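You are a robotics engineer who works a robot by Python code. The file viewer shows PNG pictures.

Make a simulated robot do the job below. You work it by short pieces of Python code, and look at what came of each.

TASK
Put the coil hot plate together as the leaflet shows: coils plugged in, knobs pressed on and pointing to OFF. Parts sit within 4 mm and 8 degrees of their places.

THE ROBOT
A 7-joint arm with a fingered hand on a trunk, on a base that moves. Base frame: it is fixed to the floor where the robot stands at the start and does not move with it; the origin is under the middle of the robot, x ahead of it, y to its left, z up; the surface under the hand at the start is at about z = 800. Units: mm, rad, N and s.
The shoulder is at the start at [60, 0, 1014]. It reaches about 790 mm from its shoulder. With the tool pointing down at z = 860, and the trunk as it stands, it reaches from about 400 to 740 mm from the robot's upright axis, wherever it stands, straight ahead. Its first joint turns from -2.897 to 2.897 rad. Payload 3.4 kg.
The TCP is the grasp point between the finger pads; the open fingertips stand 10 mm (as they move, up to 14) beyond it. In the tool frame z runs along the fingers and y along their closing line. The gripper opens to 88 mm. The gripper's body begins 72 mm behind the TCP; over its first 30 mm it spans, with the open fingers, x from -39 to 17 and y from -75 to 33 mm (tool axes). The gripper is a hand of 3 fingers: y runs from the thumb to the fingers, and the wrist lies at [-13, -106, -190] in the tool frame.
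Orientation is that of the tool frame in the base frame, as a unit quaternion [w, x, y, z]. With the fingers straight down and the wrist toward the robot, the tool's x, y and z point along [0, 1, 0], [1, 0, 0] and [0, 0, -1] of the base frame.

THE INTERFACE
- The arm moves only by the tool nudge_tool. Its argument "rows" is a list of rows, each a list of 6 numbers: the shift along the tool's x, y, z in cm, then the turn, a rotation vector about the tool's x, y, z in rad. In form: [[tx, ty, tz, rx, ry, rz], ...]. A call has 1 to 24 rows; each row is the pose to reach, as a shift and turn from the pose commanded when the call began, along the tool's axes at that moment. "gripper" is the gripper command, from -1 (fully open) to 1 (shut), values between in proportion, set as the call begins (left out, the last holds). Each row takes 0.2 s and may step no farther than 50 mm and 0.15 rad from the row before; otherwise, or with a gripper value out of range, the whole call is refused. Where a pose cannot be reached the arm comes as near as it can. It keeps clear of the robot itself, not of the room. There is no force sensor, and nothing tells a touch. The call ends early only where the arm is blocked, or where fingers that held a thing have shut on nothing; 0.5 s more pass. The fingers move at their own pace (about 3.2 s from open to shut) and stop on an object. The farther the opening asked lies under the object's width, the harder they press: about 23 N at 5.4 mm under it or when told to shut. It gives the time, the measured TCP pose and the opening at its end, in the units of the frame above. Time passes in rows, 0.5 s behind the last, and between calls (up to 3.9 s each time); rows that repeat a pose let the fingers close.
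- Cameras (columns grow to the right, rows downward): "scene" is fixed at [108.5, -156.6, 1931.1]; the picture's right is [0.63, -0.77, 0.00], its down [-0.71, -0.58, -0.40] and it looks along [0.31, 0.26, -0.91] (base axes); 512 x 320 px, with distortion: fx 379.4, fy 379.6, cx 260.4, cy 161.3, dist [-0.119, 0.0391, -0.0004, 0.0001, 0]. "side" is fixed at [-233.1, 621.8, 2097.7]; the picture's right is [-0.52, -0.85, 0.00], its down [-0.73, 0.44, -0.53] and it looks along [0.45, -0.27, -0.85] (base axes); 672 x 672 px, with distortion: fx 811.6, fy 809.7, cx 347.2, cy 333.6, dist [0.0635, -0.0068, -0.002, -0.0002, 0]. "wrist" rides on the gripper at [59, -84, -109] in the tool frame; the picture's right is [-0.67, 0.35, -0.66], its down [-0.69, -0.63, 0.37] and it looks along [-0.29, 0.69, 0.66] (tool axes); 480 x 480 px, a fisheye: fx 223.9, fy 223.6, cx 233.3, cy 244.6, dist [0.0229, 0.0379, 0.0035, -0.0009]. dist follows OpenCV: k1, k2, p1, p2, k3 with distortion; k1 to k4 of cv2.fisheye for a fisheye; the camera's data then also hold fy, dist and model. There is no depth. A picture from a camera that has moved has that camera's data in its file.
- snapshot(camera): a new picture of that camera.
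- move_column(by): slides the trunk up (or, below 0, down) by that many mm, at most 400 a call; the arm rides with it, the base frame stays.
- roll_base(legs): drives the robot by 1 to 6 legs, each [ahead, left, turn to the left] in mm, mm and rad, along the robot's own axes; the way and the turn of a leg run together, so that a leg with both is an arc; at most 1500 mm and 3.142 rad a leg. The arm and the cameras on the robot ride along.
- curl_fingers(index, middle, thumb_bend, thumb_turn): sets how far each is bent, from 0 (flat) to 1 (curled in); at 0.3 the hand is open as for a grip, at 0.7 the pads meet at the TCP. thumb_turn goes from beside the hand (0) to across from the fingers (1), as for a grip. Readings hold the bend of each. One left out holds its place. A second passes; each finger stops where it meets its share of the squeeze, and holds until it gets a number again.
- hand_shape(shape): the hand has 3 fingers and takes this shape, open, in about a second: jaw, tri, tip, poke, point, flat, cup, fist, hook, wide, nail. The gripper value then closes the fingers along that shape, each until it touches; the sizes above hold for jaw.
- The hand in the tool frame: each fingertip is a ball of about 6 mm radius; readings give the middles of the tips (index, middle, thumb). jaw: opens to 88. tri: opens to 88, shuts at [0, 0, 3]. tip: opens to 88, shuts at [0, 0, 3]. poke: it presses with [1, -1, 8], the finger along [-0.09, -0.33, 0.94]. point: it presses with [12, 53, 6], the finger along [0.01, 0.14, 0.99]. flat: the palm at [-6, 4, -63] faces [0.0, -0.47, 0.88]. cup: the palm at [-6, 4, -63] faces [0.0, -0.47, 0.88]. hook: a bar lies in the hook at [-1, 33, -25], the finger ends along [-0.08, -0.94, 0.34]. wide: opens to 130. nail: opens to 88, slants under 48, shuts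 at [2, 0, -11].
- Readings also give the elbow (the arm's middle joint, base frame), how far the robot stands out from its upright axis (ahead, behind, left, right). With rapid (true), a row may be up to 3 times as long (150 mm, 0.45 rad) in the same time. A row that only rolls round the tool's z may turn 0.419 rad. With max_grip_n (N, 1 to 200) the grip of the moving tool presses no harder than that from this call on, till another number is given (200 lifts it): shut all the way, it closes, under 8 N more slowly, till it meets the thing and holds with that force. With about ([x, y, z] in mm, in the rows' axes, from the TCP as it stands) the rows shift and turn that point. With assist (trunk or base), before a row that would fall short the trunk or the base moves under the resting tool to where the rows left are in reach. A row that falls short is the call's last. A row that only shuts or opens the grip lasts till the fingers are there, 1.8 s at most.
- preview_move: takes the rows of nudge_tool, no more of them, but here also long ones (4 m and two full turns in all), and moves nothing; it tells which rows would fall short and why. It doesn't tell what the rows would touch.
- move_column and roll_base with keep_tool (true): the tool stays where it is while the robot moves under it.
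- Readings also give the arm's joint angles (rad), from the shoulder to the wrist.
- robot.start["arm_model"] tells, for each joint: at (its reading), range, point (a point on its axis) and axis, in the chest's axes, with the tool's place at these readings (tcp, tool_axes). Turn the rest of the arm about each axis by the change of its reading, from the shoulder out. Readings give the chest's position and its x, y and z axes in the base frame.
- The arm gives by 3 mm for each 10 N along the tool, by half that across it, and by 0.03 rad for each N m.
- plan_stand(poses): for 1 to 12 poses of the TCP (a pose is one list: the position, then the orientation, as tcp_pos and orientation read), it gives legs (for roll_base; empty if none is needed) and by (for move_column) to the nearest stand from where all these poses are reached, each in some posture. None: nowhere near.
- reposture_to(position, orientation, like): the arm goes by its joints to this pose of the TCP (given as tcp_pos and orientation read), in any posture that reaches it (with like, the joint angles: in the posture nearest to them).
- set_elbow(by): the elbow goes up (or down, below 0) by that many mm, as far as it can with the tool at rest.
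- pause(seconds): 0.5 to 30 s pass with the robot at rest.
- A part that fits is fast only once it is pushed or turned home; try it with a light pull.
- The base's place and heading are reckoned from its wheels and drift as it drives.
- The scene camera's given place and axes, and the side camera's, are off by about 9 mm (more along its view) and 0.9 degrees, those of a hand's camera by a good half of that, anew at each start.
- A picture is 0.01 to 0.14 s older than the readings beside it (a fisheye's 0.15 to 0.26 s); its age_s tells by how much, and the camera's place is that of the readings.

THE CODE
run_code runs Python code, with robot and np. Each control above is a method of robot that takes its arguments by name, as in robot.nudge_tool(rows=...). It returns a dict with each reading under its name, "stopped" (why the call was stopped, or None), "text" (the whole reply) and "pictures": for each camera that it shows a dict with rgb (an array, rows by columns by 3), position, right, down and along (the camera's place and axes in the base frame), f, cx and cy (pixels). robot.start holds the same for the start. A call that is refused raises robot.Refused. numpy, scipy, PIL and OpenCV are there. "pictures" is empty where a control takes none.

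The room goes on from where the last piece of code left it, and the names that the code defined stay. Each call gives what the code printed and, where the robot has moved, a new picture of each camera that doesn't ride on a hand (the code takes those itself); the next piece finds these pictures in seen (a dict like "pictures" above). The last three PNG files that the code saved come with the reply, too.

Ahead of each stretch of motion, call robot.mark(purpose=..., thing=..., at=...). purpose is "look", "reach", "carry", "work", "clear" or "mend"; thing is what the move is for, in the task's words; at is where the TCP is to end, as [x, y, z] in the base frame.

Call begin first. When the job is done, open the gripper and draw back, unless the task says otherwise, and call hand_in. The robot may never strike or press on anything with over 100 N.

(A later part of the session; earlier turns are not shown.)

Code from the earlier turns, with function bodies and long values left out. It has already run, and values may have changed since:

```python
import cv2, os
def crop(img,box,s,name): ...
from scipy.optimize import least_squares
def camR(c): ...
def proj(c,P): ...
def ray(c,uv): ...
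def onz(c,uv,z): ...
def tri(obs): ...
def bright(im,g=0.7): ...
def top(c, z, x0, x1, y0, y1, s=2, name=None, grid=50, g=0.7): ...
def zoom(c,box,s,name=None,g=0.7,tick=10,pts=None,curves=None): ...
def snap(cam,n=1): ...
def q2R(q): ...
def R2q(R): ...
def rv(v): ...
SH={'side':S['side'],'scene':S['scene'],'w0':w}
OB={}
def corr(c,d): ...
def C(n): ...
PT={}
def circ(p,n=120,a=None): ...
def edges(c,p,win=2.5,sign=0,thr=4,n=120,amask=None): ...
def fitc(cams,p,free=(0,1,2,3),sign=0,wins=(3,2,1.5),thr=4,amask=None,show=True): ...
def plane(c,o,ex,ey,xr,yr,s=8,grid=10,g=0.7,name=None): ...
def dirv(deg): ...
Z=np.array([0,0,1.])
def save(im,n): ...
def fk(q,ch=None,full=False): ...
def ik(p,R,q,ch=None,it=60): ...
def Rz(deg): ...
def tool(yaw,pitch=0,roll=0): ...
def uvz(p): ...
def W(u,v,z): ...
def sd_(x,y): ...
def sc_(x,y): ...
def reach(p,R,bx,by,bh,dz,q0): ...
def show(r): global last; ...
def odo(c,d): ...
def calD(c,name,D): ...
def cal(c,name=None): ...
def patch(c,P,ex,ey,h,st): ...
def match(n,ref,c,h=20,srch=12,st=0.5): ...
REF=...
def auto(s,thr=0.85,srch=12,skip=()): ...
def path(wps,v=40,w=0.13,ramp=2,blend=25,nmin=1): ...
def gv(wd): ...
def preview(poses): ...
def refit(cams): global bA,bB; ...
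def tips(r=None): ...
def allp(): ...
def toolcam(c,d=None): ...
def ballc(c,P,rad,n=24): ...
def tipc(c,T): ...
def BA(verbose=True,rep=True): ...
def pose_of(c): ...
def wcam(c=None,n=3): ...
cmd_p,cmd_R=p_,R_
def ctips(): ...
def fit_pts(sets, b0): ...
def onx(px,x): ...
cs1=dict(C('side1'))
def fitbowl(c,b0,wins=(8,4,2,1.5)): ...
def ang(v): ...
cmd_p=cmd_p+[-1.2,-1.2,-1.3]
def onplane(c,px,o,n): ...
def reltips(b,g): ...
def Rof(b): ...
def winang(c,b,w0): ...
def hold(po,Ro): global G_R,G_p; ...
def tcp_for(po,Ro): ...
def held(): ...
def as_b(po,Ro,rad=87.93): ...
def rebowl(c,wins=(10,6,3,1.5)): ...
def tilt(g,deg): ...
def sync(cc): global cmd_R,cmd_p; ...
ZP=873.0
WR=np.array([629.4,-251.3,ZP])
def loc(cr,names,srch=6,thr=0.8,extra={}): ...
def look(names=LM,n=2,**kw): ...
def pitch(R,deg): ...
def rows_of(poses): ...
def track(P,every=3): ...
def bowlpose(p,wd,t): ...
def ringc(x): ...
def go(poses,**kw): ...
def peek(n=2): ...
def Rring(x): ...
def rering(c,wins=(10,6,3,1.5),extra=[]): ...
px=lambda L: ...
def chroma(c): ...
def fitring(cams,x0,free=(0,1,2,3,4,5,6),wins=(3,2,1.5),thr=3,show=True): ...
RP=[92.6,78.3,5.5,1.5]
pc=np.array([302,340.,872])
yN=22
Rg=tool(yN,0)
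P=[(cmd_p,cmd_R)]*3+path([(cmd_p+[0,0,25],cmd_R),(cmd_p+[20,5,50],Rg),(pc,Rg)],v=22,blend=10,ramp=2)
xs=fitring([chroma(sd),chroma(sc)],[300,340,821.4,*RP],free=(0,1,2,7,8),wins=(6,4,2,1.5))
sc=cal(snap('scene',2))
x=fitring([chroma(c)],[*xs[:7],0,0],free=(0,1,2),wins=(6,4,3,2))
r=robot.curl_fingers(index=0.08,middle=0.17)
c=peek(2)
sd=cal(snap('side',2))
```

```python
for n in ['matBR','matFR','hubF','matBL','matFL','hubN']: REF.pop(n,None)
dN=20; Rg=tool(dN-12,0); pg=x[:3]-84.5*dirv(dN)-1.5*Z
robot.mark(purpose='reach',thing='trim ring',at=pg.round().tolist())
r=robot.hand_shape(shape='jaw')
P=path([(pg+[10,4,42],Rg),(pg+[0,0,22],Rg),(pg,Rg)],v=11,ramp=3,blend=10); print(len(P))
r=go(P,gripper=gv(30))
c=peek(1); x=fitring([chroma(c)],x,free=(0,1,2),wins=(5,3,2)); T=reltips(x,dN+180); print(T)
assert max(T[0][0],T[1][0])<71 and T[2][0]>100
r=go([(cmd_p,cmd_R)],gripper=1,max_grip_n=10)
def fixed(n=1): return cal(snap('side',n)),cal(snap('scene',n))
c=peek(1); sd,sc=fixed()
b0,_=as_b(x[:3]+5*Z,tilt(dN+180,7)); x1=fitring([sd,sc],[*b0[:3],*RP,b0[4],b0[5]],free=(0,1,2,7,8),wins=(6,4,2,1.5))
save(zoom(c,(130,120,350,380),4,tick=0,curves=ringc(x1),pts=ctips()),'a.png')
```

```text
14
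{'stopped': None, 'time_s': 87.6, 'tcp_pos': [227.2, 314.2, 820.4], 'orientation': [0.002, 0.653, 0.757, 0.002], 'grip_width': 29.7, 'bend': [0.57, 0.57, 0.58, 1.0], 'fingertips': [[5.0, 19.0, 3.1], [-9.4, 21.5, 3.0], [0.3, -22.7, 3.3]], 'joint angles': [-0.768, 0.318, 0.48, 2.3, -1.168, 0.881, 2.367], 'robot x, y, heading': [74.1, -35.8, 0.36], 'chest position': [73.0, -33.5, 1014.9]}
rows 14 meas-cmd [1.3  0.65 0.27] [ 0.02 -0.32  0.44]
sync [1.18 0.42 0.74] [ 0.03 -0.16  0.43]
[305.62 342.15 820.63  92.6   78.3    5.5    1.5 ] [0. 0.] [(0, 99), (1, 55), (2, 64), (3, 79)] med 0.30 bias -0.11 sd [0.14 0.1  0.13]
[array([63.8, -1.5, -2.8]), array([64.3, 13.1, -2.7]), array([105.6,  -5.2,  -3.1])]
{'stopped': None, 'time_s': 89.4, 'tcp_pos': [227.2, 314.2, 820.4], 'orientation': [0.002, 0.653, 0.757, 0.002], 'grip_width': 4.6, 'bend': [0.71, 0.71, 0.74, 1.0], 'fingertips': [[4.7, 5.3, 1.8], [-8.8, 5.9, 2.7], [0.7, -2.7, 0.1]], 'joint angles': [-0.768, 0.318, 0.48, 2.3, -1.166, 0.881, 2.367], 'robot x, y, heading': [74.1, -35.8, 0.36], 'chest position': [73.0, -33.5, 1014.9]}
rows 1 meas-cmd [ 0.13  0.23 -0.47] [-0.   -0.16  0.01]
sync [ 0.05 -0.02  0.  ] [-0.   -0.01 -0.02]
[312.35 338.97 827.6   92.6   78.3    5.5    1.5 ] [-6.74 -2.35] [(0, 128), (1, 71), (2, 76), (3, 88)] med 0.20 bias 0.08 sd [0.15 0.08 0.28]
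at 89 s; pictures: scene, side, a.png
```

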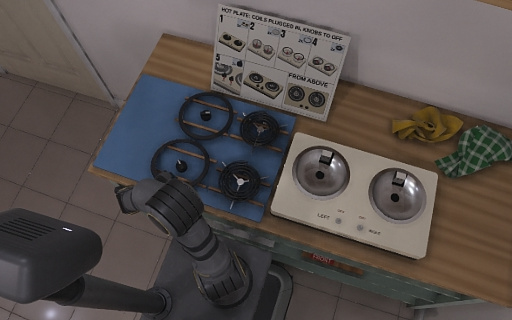

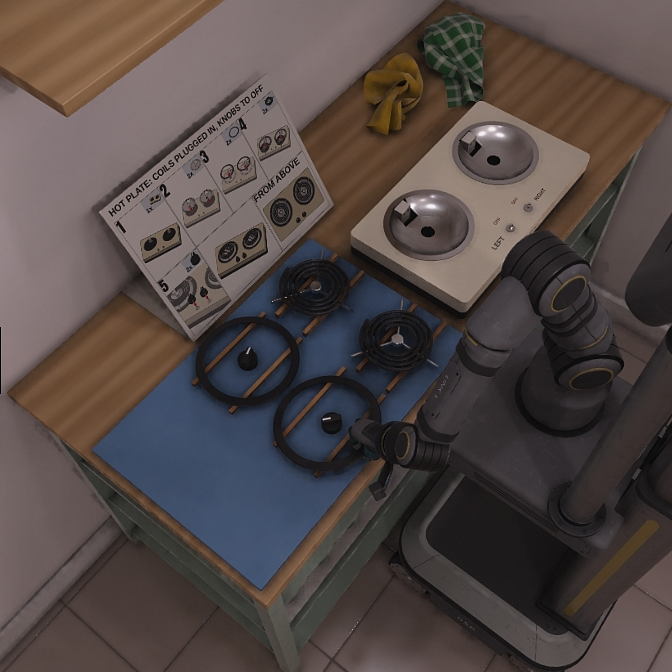

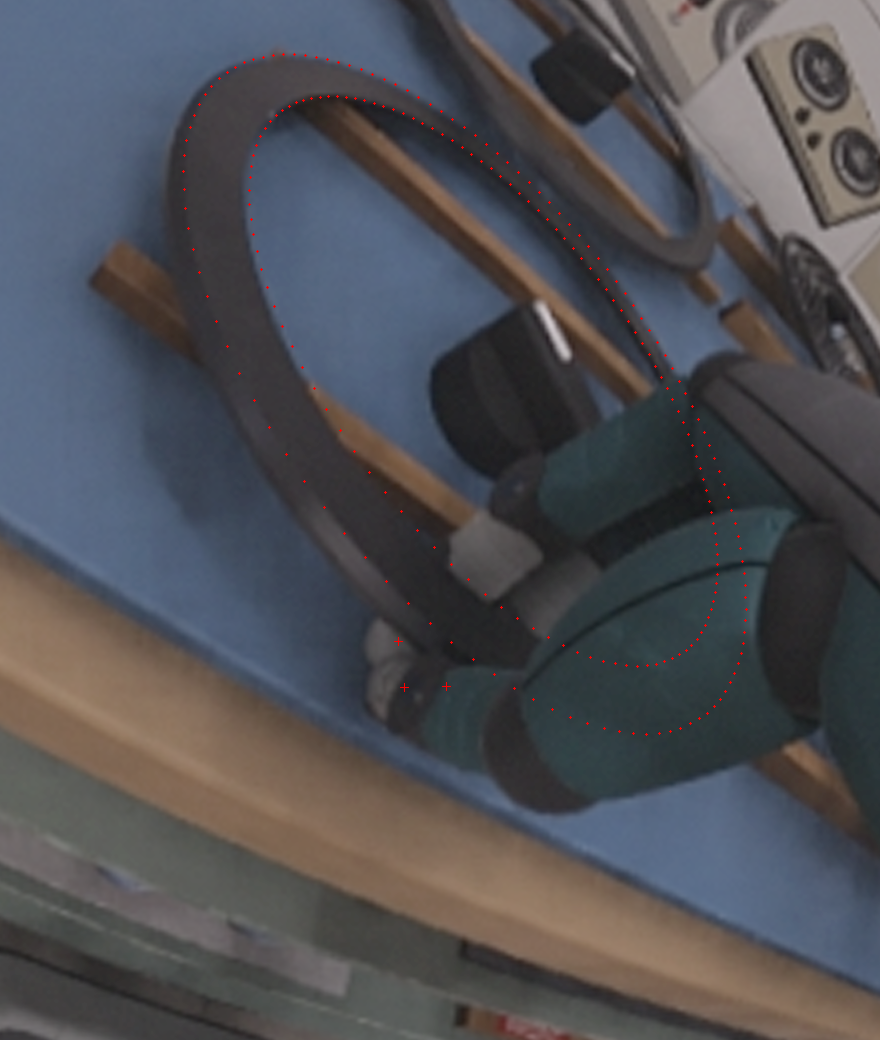

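```python
dN=ang(x1[:3]-cmd_p); H=x1[:3]+92*dirv(dN); H[2]=808.5; print(dN,H)
def arc(H,d,th,R):
    t=np.radians(th); e=H+170.9*(-np.cos(t)*dirv(d)+np.sin(t)*Z)+4*(np.sin(t)*dirv(d)+np.cos(t)*Z)
    off=np.array([0,np.interp(th,[7,45,90],[7,5,0]),np.interp(th,[7,17,50,90],[-16,-15,-7,-4])])
    return e-R@off,R
print(arc(H,dN,8,cmd_R)[0]-cmd_p)
robot.mark(purpose='carry',thing='trim ring',at=(WR-85*dirv(-20)+12*Z).round().tolist())
Rg=cmd_R.copy()
r=go(path([arc(H-dirv(dN)*(th-8)/5,dN,th,Rg) for th in (15,25,35,45)],v=25,blend=10,ramp=3))
c=peek(1); sd,sc=fixed()
def ringguess(H,d,th):
    Ro=tilt(d+180,th); b0,_=as_b(H-Ro@(92.6*dirv(d)-5.5*Z),Ro); return [*b0[:3],*RP,b0[4],b0[5]]
x1=fitring([sd,sc],ringguess(H-7*dirv(dN),dN,45),free=(0,1,2,7,8),wins=(8,6,4,2,1.5))
save(zoom(c,(60,120,400,480),3,tick=0,curves=ringc(x1),pts=ctips()),'a.png')
save(zoom(sd,(260,320,420,480),6,tick=0,g=0.5,curves=ringc(x1)),'b.png')
```

```text
16.35203125710676 [400.63 364.87 808.5 ]
[ 4.83  2.41 -0.55]
{'stopped': None, 'time_s': 91.6, 'tcp_pos': [275.4, 328.6, 923.1], 'orientation': [0.002, 0.653, 0.757, 0.002], 'grip_width': 4.6, 'bend': [0.71, 0.71, 0.74, 1.0], 'fingertips': [[4.7, 5.3, 1.8], [-9.1, 5.2, 1.9], [-0.9, -2.1, 0.3]], 'joint angles': [-0.621, 0.066, 0.466, 2.161, -0.86, 0.927, 1.836], 'robot x, y, heading': [74.1, -35.8, 0.36], 'chest position': [73.0, -33.6, 1014.9]}
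rows 9 meas-cmd [ 0.03 -0.23 -0.85] [-0.   -0.16  0.02]
sync [-0.01  0.77 -1.2 ] [ 0.03 -0.11  0.08]
[334.29 348.89 880.44  92.6   78.3    5.5    1.5 ] [-45.02 -10.93] [(0, 125), (1, 85), (2, 72), (3, 115)] med 0.12 bias -0.09 sd [0.12 0.08 0.24]
at 92 s; pictures: scene, side, a.png, b.png
```

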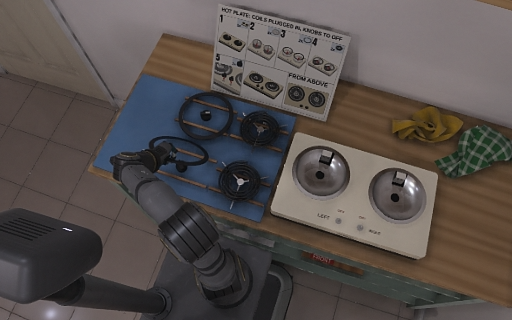

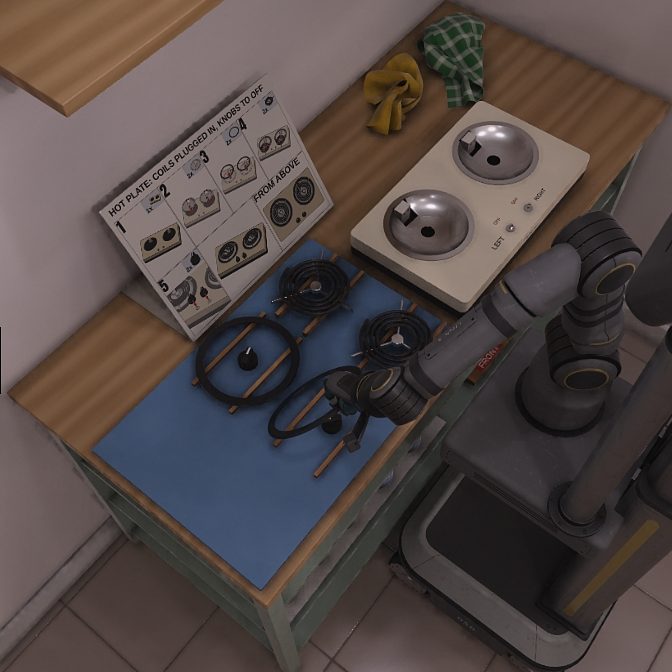

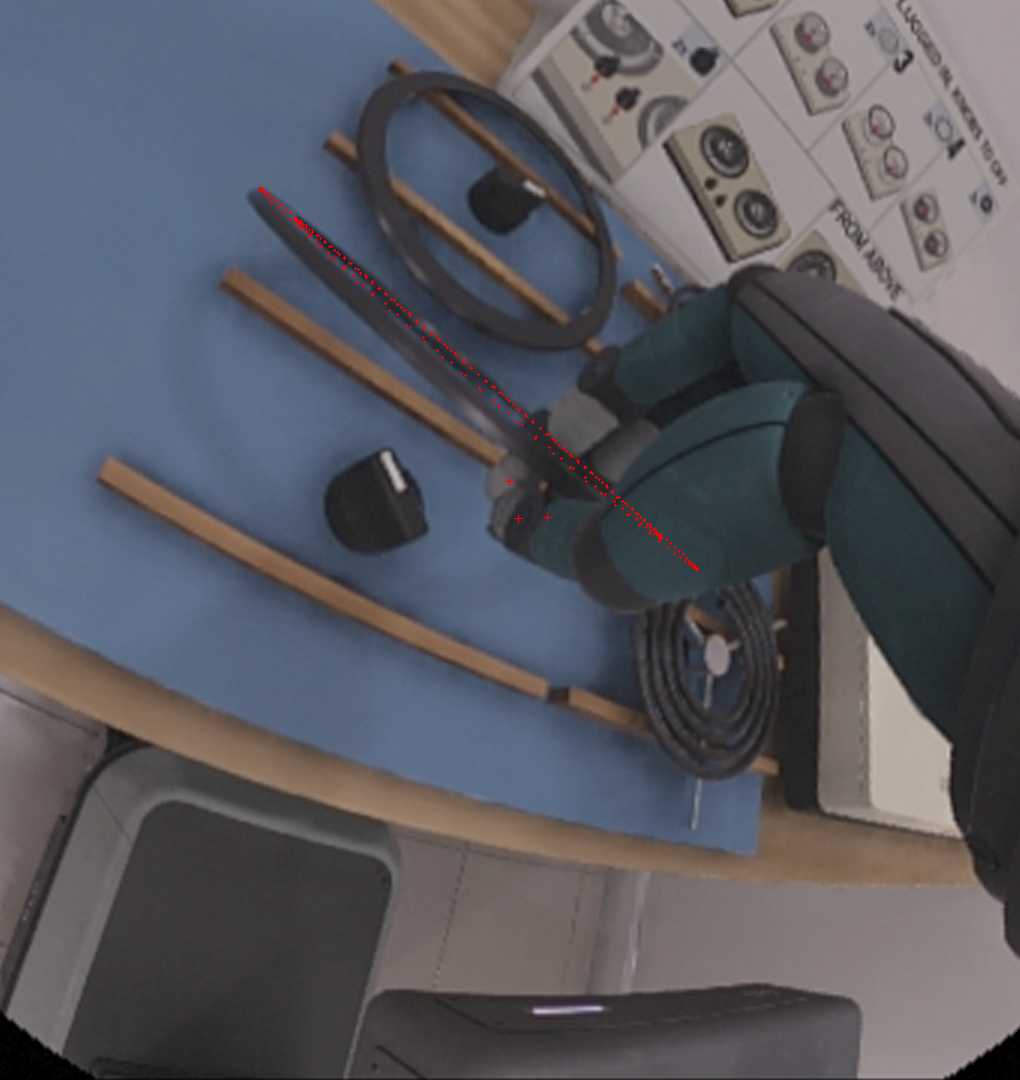

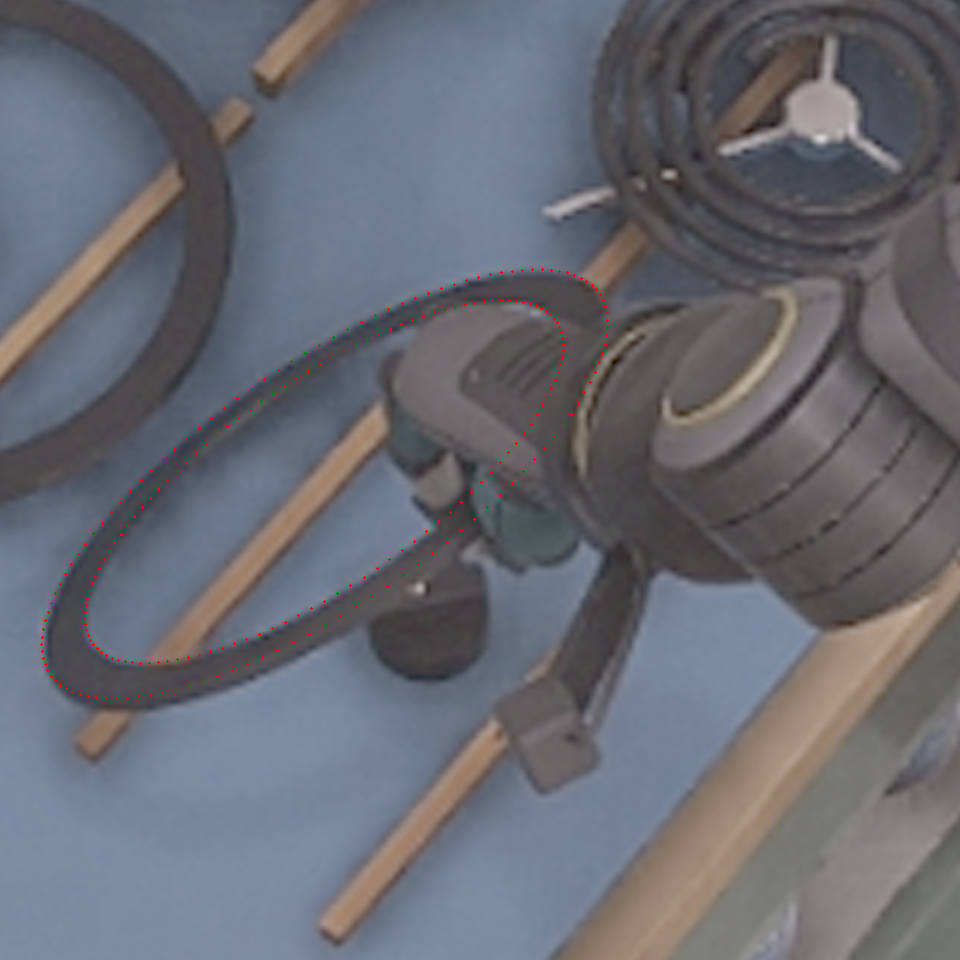

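```python
def ringinfo(x):
    Ro=Rring(x); n=Ro[:,2]; d=ang(n); th=np.degrees(np.arccos(n[2])); Hh=x[:3]+Ro@(92.6*dirv(d)-5.5*Z); e=x[:3]+Ro@(-78.3*dirv(d)-1.5*Z)
    print('dir %.1f th %.1f'%(d,th),'H',Hh,'edge in tool',cmd_R.T@(e-cmd_p)); return Hh,d,th
H,dN,th=ringinfo(x1)
dN=ang(H-cmd_p)
top_=arc(H-4*dirv(dN),dN,88,Rg)[0]
r=go(path([arc(H-dirv(dN)*(t-45)/10,dN,t,Rg) for t in (55,65,75,82)]+[(top_+6*Z,Rg),(top_+[2,0,50],Rg)],v=22,blend=12,ramp=3))
```

```text
dir 13.6 th 46.3 H [392.56 363.04 809.67] edge in tool [  5.43   6.27 -13.26]
{'stopped': None, 'time_s': 94.4, 'tcp_pos': [390.3, 359.5, 1027.5], 'orientation': [-0.002, 0.656, 0.755, 0.002], 'grip_width': 0.1, 'bend': [0.71, 0.71, 0.72, 1.0], 'fingertips': [[5.5, 0.4, 2.8], [-9.2, 4.0, 3.1], [-1.6, -0.2, 1.3]], 'joint angles': [-0.457, 0.152, 0.356, 1.698, -0.7, 1.038, 1.307], 'robot x, y, heading': [74.1, -35.8, 0.36], 'chest position': [73.2, -33.6, 1014.9]}
rows 12 meas-cmd [ 1.68 -1.87  1.05] [ 0.3   0.19 -0.39]
at 94 s; pictures: scene, side
```

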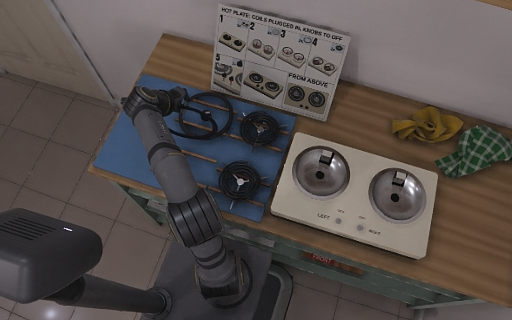

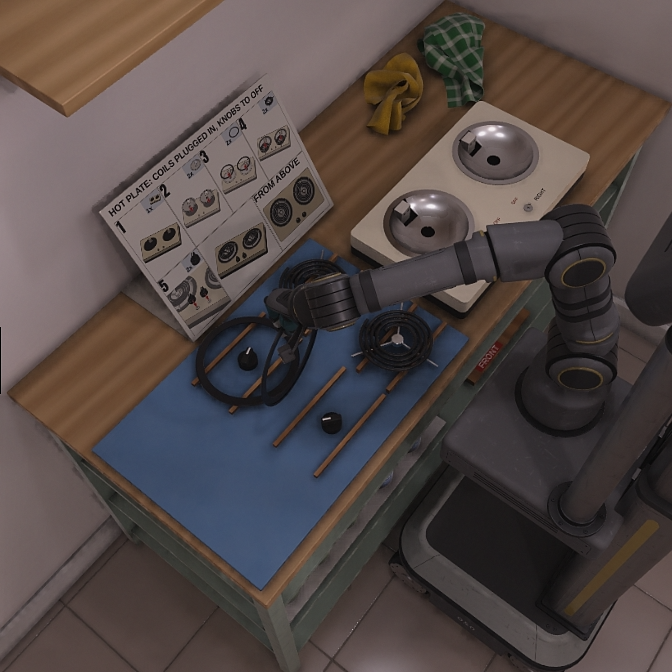

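```python
c=peek(2); sd,sc=fixed(2)
def ring_from(e,d,th):
    Ro=tilt(d+180,th); b0,_=as_b(e+Ro@(78.3*dirv(d)+1.5*Z),Ro); return np.array([*b0[:3],*RP,b0[4],b0[5]])
def ringscore(cams,x):
    s=0
    Ro=Rring(x); a=np.linspace(0,2*np.pi,90,endpoint=False)
    for cc,I in cams:
        m=np.array([*(x[:3]-2*Ro[:,2]),85.5,x[7],x[8]]); uv=proj(cc,circ(m,a=a)).astype(np.float32)
        s+=cv2.remap(I,uv[None,:,0],uv[None,:,1],cv2.INTER_LINEAR,borderValue=60).mean()
    return s
def darkimg(cc):
    I=cc['rgb'].astype(np.float32); return cv2.GaussianBlur(np.minimum(I.max(2)+2*(I.max(2)-I.min(2)),130),(0,0),1.0)
def findring(cams,d0,th0,dd=40,dt=20,ez=-6):
    cc=[(k,darkimg(k)) for k in cams]; best=(1e9,)
    for d in np.arange(d0-dd,d0+dd+1,4):
        for th in np.arange(th0-dt,th0+dt+1,2):
            for ex_ in (-8,0,8):
                x=ring_from(cmd_p+cmd_R@[ex_,1,ez],d,th); s=ringscore(cc,x)
                if s<best[0]: best=(s,x,d,th,ex_)
    print(best[0],best[2:]); return fitring(cams,best[1],free=(0,1,2,7,8),wins=(4,3,2,1.5))
x1=findring([c,sd,sc],10,90); ringinfo(x1)
save(zoom(c,(0,120,400,480),3,tick=0,curves=ringc(x1),pts=ctips()),'a.png')
save(zoom(sd,(220,260,380,420),6,tick=0,g=0.5,curves=ringc(x1)),'b.png')
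save(top(C('scene3'),ZP,360,800,-400,140,2.5),'c.png')
```

```text
sync [ 1.88 -1.84  1.09] [ 0.24  0.23 -0.25]
153.20358 (np.int64(30), np.int64(90), 0)
[396.56 356.96 952.69  92.6   78.3    5.5    1.5 ] [-79.4  -47.44] [(0, 77), (1, 21), (2, 14), (3, 51)] med 0.42 bias 0.60 sd [0.16 0.11 0.39]
dir 30.9 th 92.5 H [388.38 352.07 860.41] edge in tool [-2.65  7.4  -3.45]
at 94 s; pictures: a.png, b.png, c.png
```

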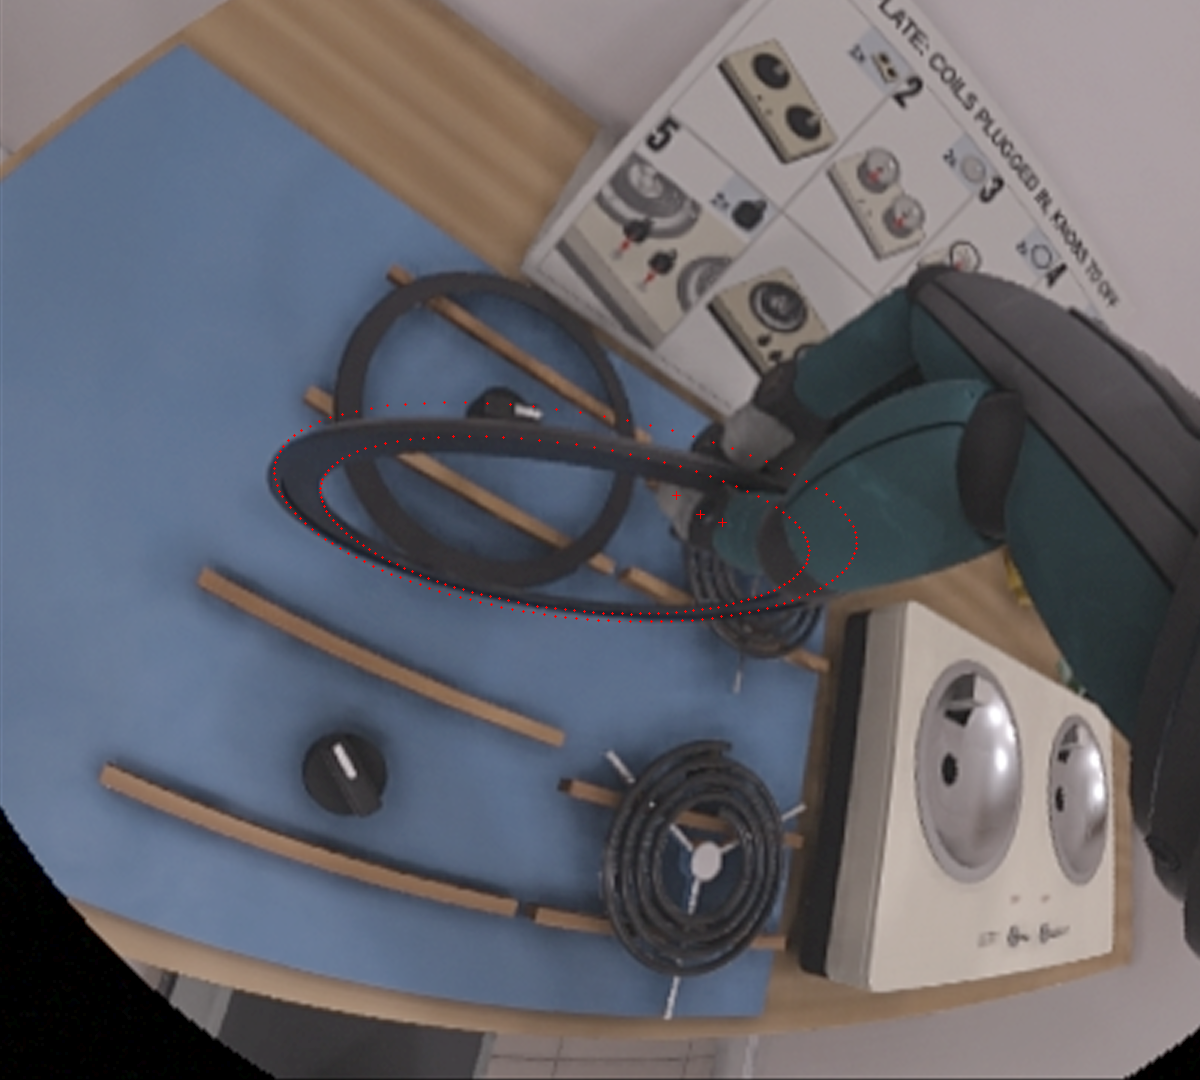

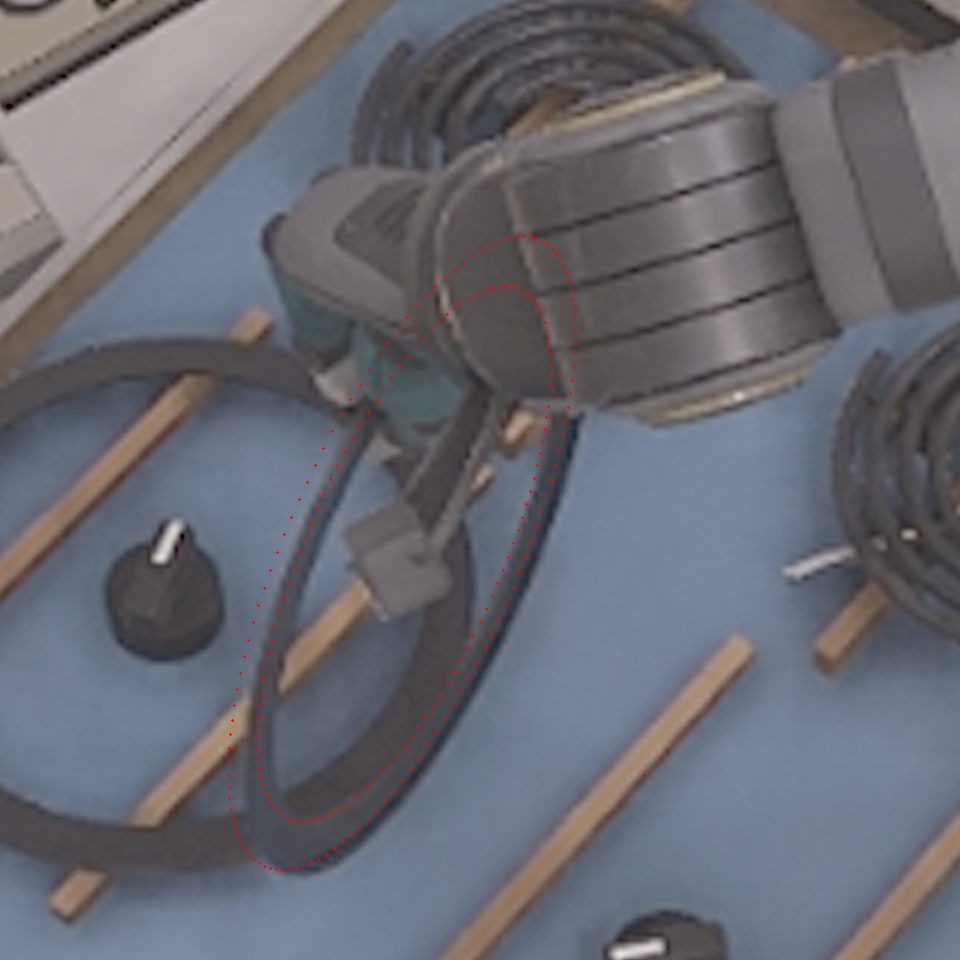

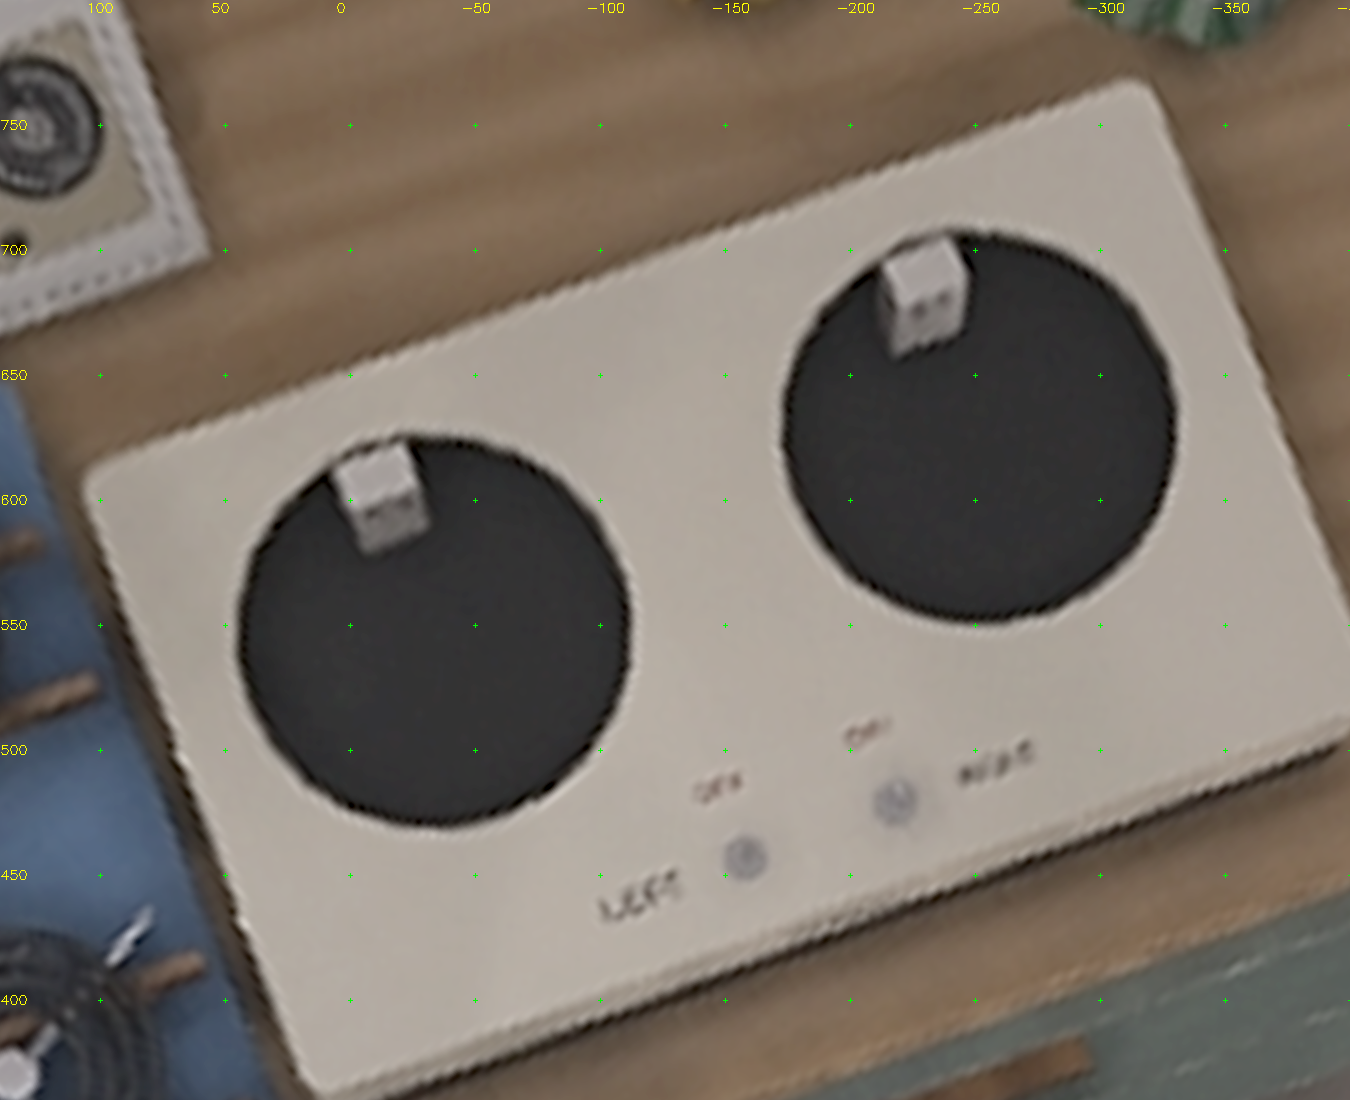

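```python
r=robot.move_column(by=65); show(r)
cmd_p=cmd_p+65*Z; c=peek(1)
dR=-20; Hd=WR+99*dirv(dR)
def Rarc(d,th): return tool(d-np.interp(th,[10,45,90],[10,12,22]),-np.interp(th,[45,90],[0,5]))
pe,Re=arc(Hd,dR,90,Rarc(dR,90)); pe=pe+14*Z
P=path([([560,100,1090],tool(-15,-3)),(pe+[-20,50,22],Re),(pe,Re)],v=44,ramp=4,blend=50); track(P)
r=go(P)
```

```text
{'stopped': None, 'time_s': 95.8, 'tcp_pos': [390.2, 359.2, 1090.7], 'orientation': [-0.002, 0.656, 0.755, 0.002], 'grip_width': 0.1, 'bend': [0.71, 0.71, 0.72, 1.0], 'fingertips': [[5.5, 0.4, 2.8], [-9.2, 4.0, 3.1], [-1.6, -0.2, 1.3]], 'joint angles': [-0.45, 0.152, 0.363, 1.698, -0.702, 1.038, 1.306], 'robot x, y, heading': [74.1, -35.8, 0.36], 'chest position': [72.6, -33.6, 1077.6]}
sync [ 0.43  0.11 -1.85] [-0.04  0.08 -0.12]
1 [-0.44  0.14  0.35  1.72 -0.69  1.03  1.3 ] 0.0
4 [-0.33  0.03  0.27  1.84 -0.66  0.95  1.24] 0.0
7 [-0.17 -0.04  0.11  1.93 -0.63  0.84  1.11] 0.0
10 [-0.02  0.02 -0.05  1.87 -0.59  0.74  0.96] 0.0
13 [ 0.15  0.16 -0.19  1.73 -0.47  0.66  0.77] 0.0
16 [ 0.37  0.42 -0.24  1.41 -0.29  0.67  0.59] 0.0
19 [ 0.6   0.77 -0.21  0.91 -0.16  0.79  0.46] 0.0
22 [ 0.67  0.91 -0.19  0.71 -0.12  0.84  0.41] 0.0
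{'stopped': None, 'time_s': 101.2, 'tcp_pos': [725.7, -285.4, 1058.2], 'orientation': [0.042, 0.913, 0.406, 0.018], 'grip_width': 0.1, 'bend': [0.71, 0.71, 0.73, 1.0], 'fingertips': [[5.5, 0.4, 2.8], [-9.2, 4.0, 3.1], [-1.6, -0.2, 1.3]], 'joint angles': [0.661, 0.887, -0.192, 0.737, -0.127, 0.834, 0.414], 'robot x, y, heading': [74.1, -35.8, 0.36], 'chest position': [73.6, -35.3, 1078.3]}
rows 22 meas-cmd [-0.75  1.36  4.28] [-0.21 -0.13 -0.05]
at 101 s; pictures: scene, side
```

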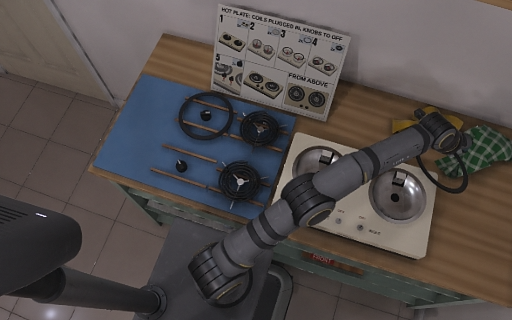

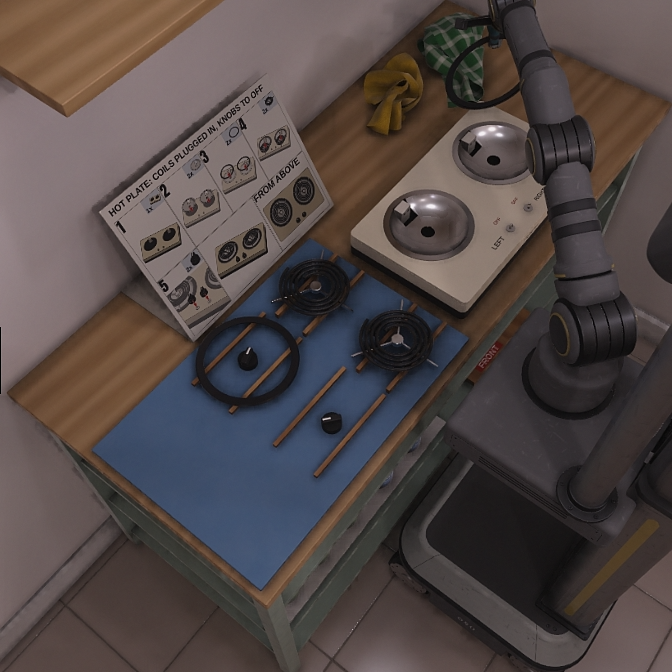

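```python
def fitring(cams,x0,free=(0,1,2,3,4,5,6),wins=(3,2,1.5),thr=3,show=True):
    # silhouette of the L-section, from either side
    x=np.array(list(x0)+[0,0],float)[:9]; free=list(free); bias=0.
    def cir(x,k):
        n=rv([x[8],-x[7],0])[:,2]; rad,dz=[(x[3],0),(x[3],x[5]),(x[4],0),(x[4],x[6]),(x[3]-2,x[5])][k]; return np.array([*(x[:3]-dz*n),rad,x[7],x[8]])
    A=np.linspace(0,2*np.pi,240,endpoint=False)
    for win in wins:
        E=[]
        for cc in cams:
            d=rv([x[8],-x[7],0]).T@(cc['position']-x[:3]); dr=d[0]*np.cos(A)+d[1]*np.sin(A)-85
            nr=np.stack([np.full_like(dr,abs(d[2])),-dr*np.sign(d[2])],-1)
            pr=nr@np.array([(x[3],0),(x[3],-x[5]),(x[4],0),(x[4],-x[6]),(x[3]-2,-x[5])]).T
            for sg,sel in [(1,pr.argmax(1)),(-1,pr.argmin(1))]:
                for k in range(5):
                    if (sel==k).sum()<2: continue
                    a,e,n=edges(cc,cir(x,k),win,sg,thr,amask=lambda a_:sel==k,n=240)
                    if len(a): E.append((cc,k,a,e,n,sg))
        def f(y):
            q=x.copy();q[free]=y[:-1]
            return np.concatenate([((proj(cc,circ(cir(q,k),a=a))-e)*n).sum(1)+y[-1]*sg for cc,k,a,e,n,sg in E]+[[y[-1]*0.5]])
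        sol=least_squares(f,[*x[free],bias],loss='cauchy',f_scale=0.3 if win<4 else 1.0,x_scale='jac'); x[free]=sol.x[:-1]; bias=sol.x[-1]
    sdv=np.sqrt(np.diag(np.linalg.pinv(sol.jac.T@sol.jac)))*0.4
    if show: print(x[:7],np.degrees(x[7:]),len(sol.fun),'med %.2f bias %.2f'%(np.median(np.abs(sol.fun)),bias),'sd',sdv[:3])
    return x
c=peek(2); sd,sc=fixed(2)
x1=findring([c,sd,sc],dR,90,dd=24,dt=12); Hh,d_,th=ringinfo(x1); print((Hh-WR)@dirv(dR),(Hh-WR)@dirv(dR+90),Hh[2]-ZP)
bR,bRi=fitbowl(c,[*WR[:2],ZP+1.5,88],wins=(4,2,1.5))
save(zoom(c,(0,120,400,480),3,tick=0,curves=ringc(x1)+[circ([*WR[:2],ZP+1.5,88])],pts=ctips()),'a.png')
```

```text
sync [-0.74  0.97  4.4 ] [-0.2   0.02  0.14]
151.66307 (np.int64(-20), np.int64(88), 0)
[ 726.67 -291.81  988.84   92.6    78.3     5.5     1.5 ] [-83.92  27.15] 992 med 0.24 bias -0.20 sd [0.07 0.11 0.17]
dir -17.9 th 88.2 H [ 724.2  -291.02  896.11] edge in tool [-5.48  1.89 -8.59]
102.6680844114748 -4.897284325822344 23.11259370392611
[ 630.29 -252.1   878.4    87.93] [2.63 0.92] n [76] med 0.20
[ 631.07 -253.89  874.44   76.23] [0.09 0.53] n [113] med 0.10
at 101 s; pictures: a.png
```

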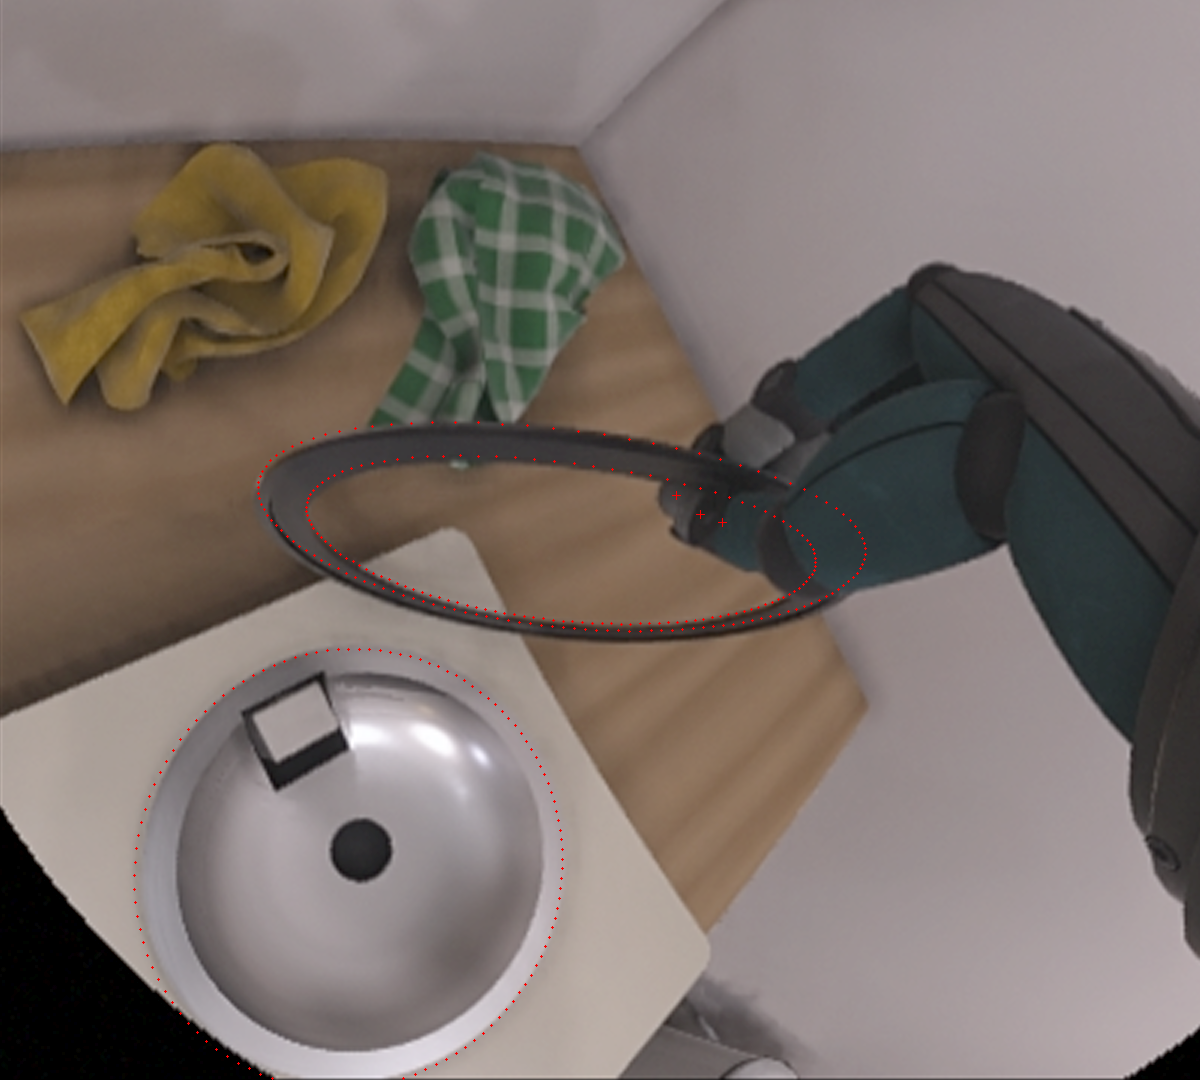

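```python
import inspect
cs,cc=fixed(2); cw=wcam()
zoom(cs,(300,200,620,520),3,'a.png',tick=40,curves=ringc(x1))
zoom(cc,(150,20,400,220),4,'b.png',tick=40)
zoom(cw,(0,0,480,480),2,'c.png',tick=0)
```

```text
at 101 s; pictures: a.png, b.png, c.png
```

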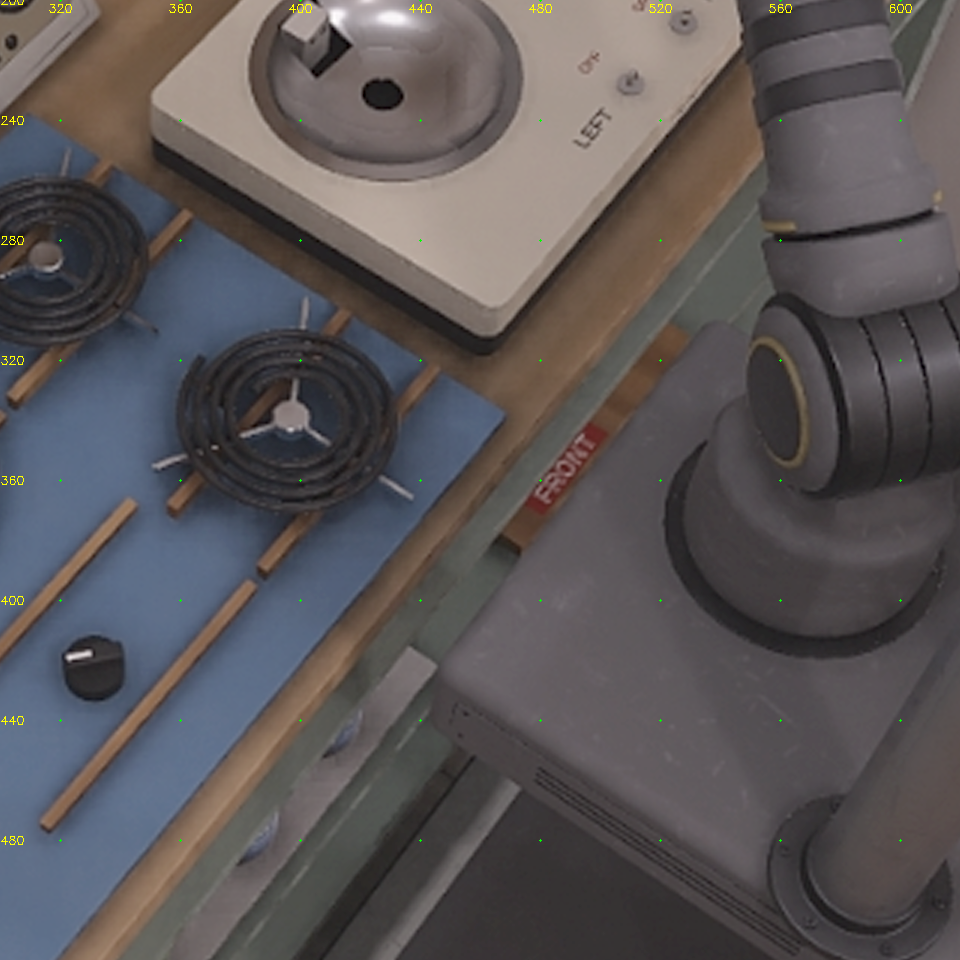

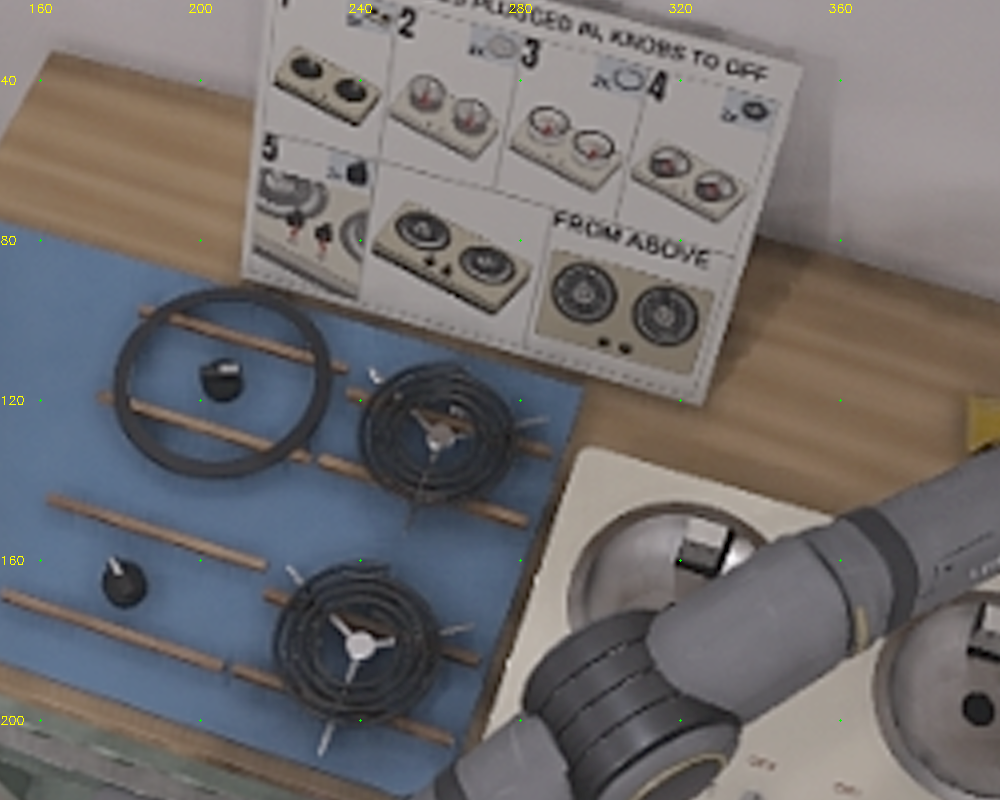

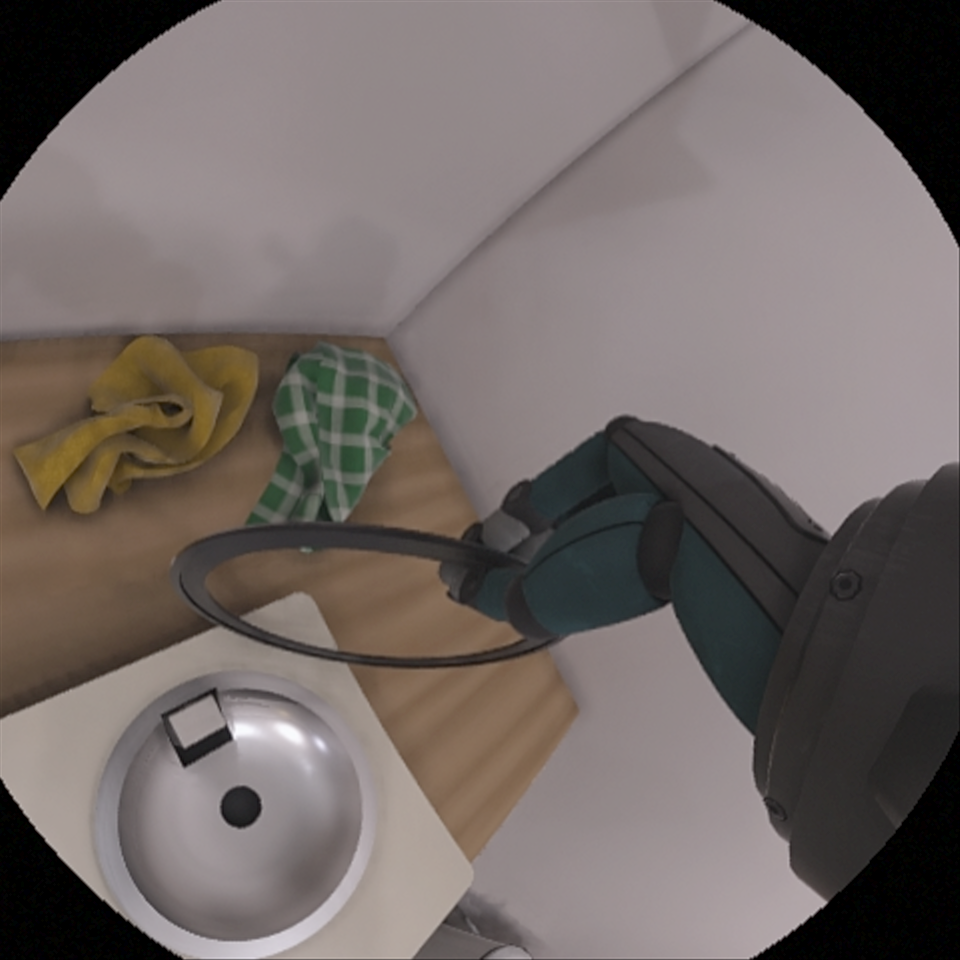

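```python
print(proj(cs,x1[:3]),proj(cc,x1[:3]))
x1=fitring([cs,cc,cw],x1,free=(0,1,2,7,8)); H,d,th=ringinfo(x1)
zoom(cs,(340,0,600,220),4,'a.png',tick=0)
zoom(cc,(340,60,512,260),5,'b.png',tick=0)
Ht=WR+99*dirv(dR)
for t in [90,88,80,70,60,45,30,20,10,8]:
    p,R=arc(Ht,dR,t,Rarc(dR,t)); print(t,p,(p-WR)@dirv(dR),(p-WR)@dirv(dR+90))
print(cmd_p+Ht-H)
```

```text
[490.42  71.41] [439.97 163.91]
[ 726.64 -291.79  988.85   92.6    78.3     5.5     1.5 ] [-83.91  27.14] 997 med 0.26 bias -0.20 sd [0.08 0.12 0.17]
dir -17.9 th 88.2 H [ 724.2  -291.    896.12] edge in tool [-5.49  1.83 -8.6 ]
90 [ 726.45 -286.76 1039.92] 103.32323759003363 -0.13059646354933002
88 [ 720.67 -284.57 1039.78] 97.14876139478288 -0.045634798233343966
80 [ 697.64 -275.85 1037.18] 72.52274638767753 0.2660962051982663
70 [ 669.49 -265.26 1029.36] 42.44542422007041 0.5891047128982662
60 [ 642.82 -255.3  1016.66] 13.976091273264874 0.833005602941537
45 [ 607.29 -242.15  988.46] -23.90685978370376 1.0395584540888316
30 [ 580.28 -232.23  950.07] -52.68407425272682 1.1188500503953063
20 [ 567.37 -227.49  920.94] -66.43397962717434 1.1587021377712294
10 [ 559.   -224.41  890.92] -75.34721058920212 1.1881191103527018
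8 [ 557.91 -223.99  884.85] -76.52194282817894 1.206397865896569
[ 723.95 -279.95 1035.2 ]
at 101 s; pictures: a.png, b.png
```

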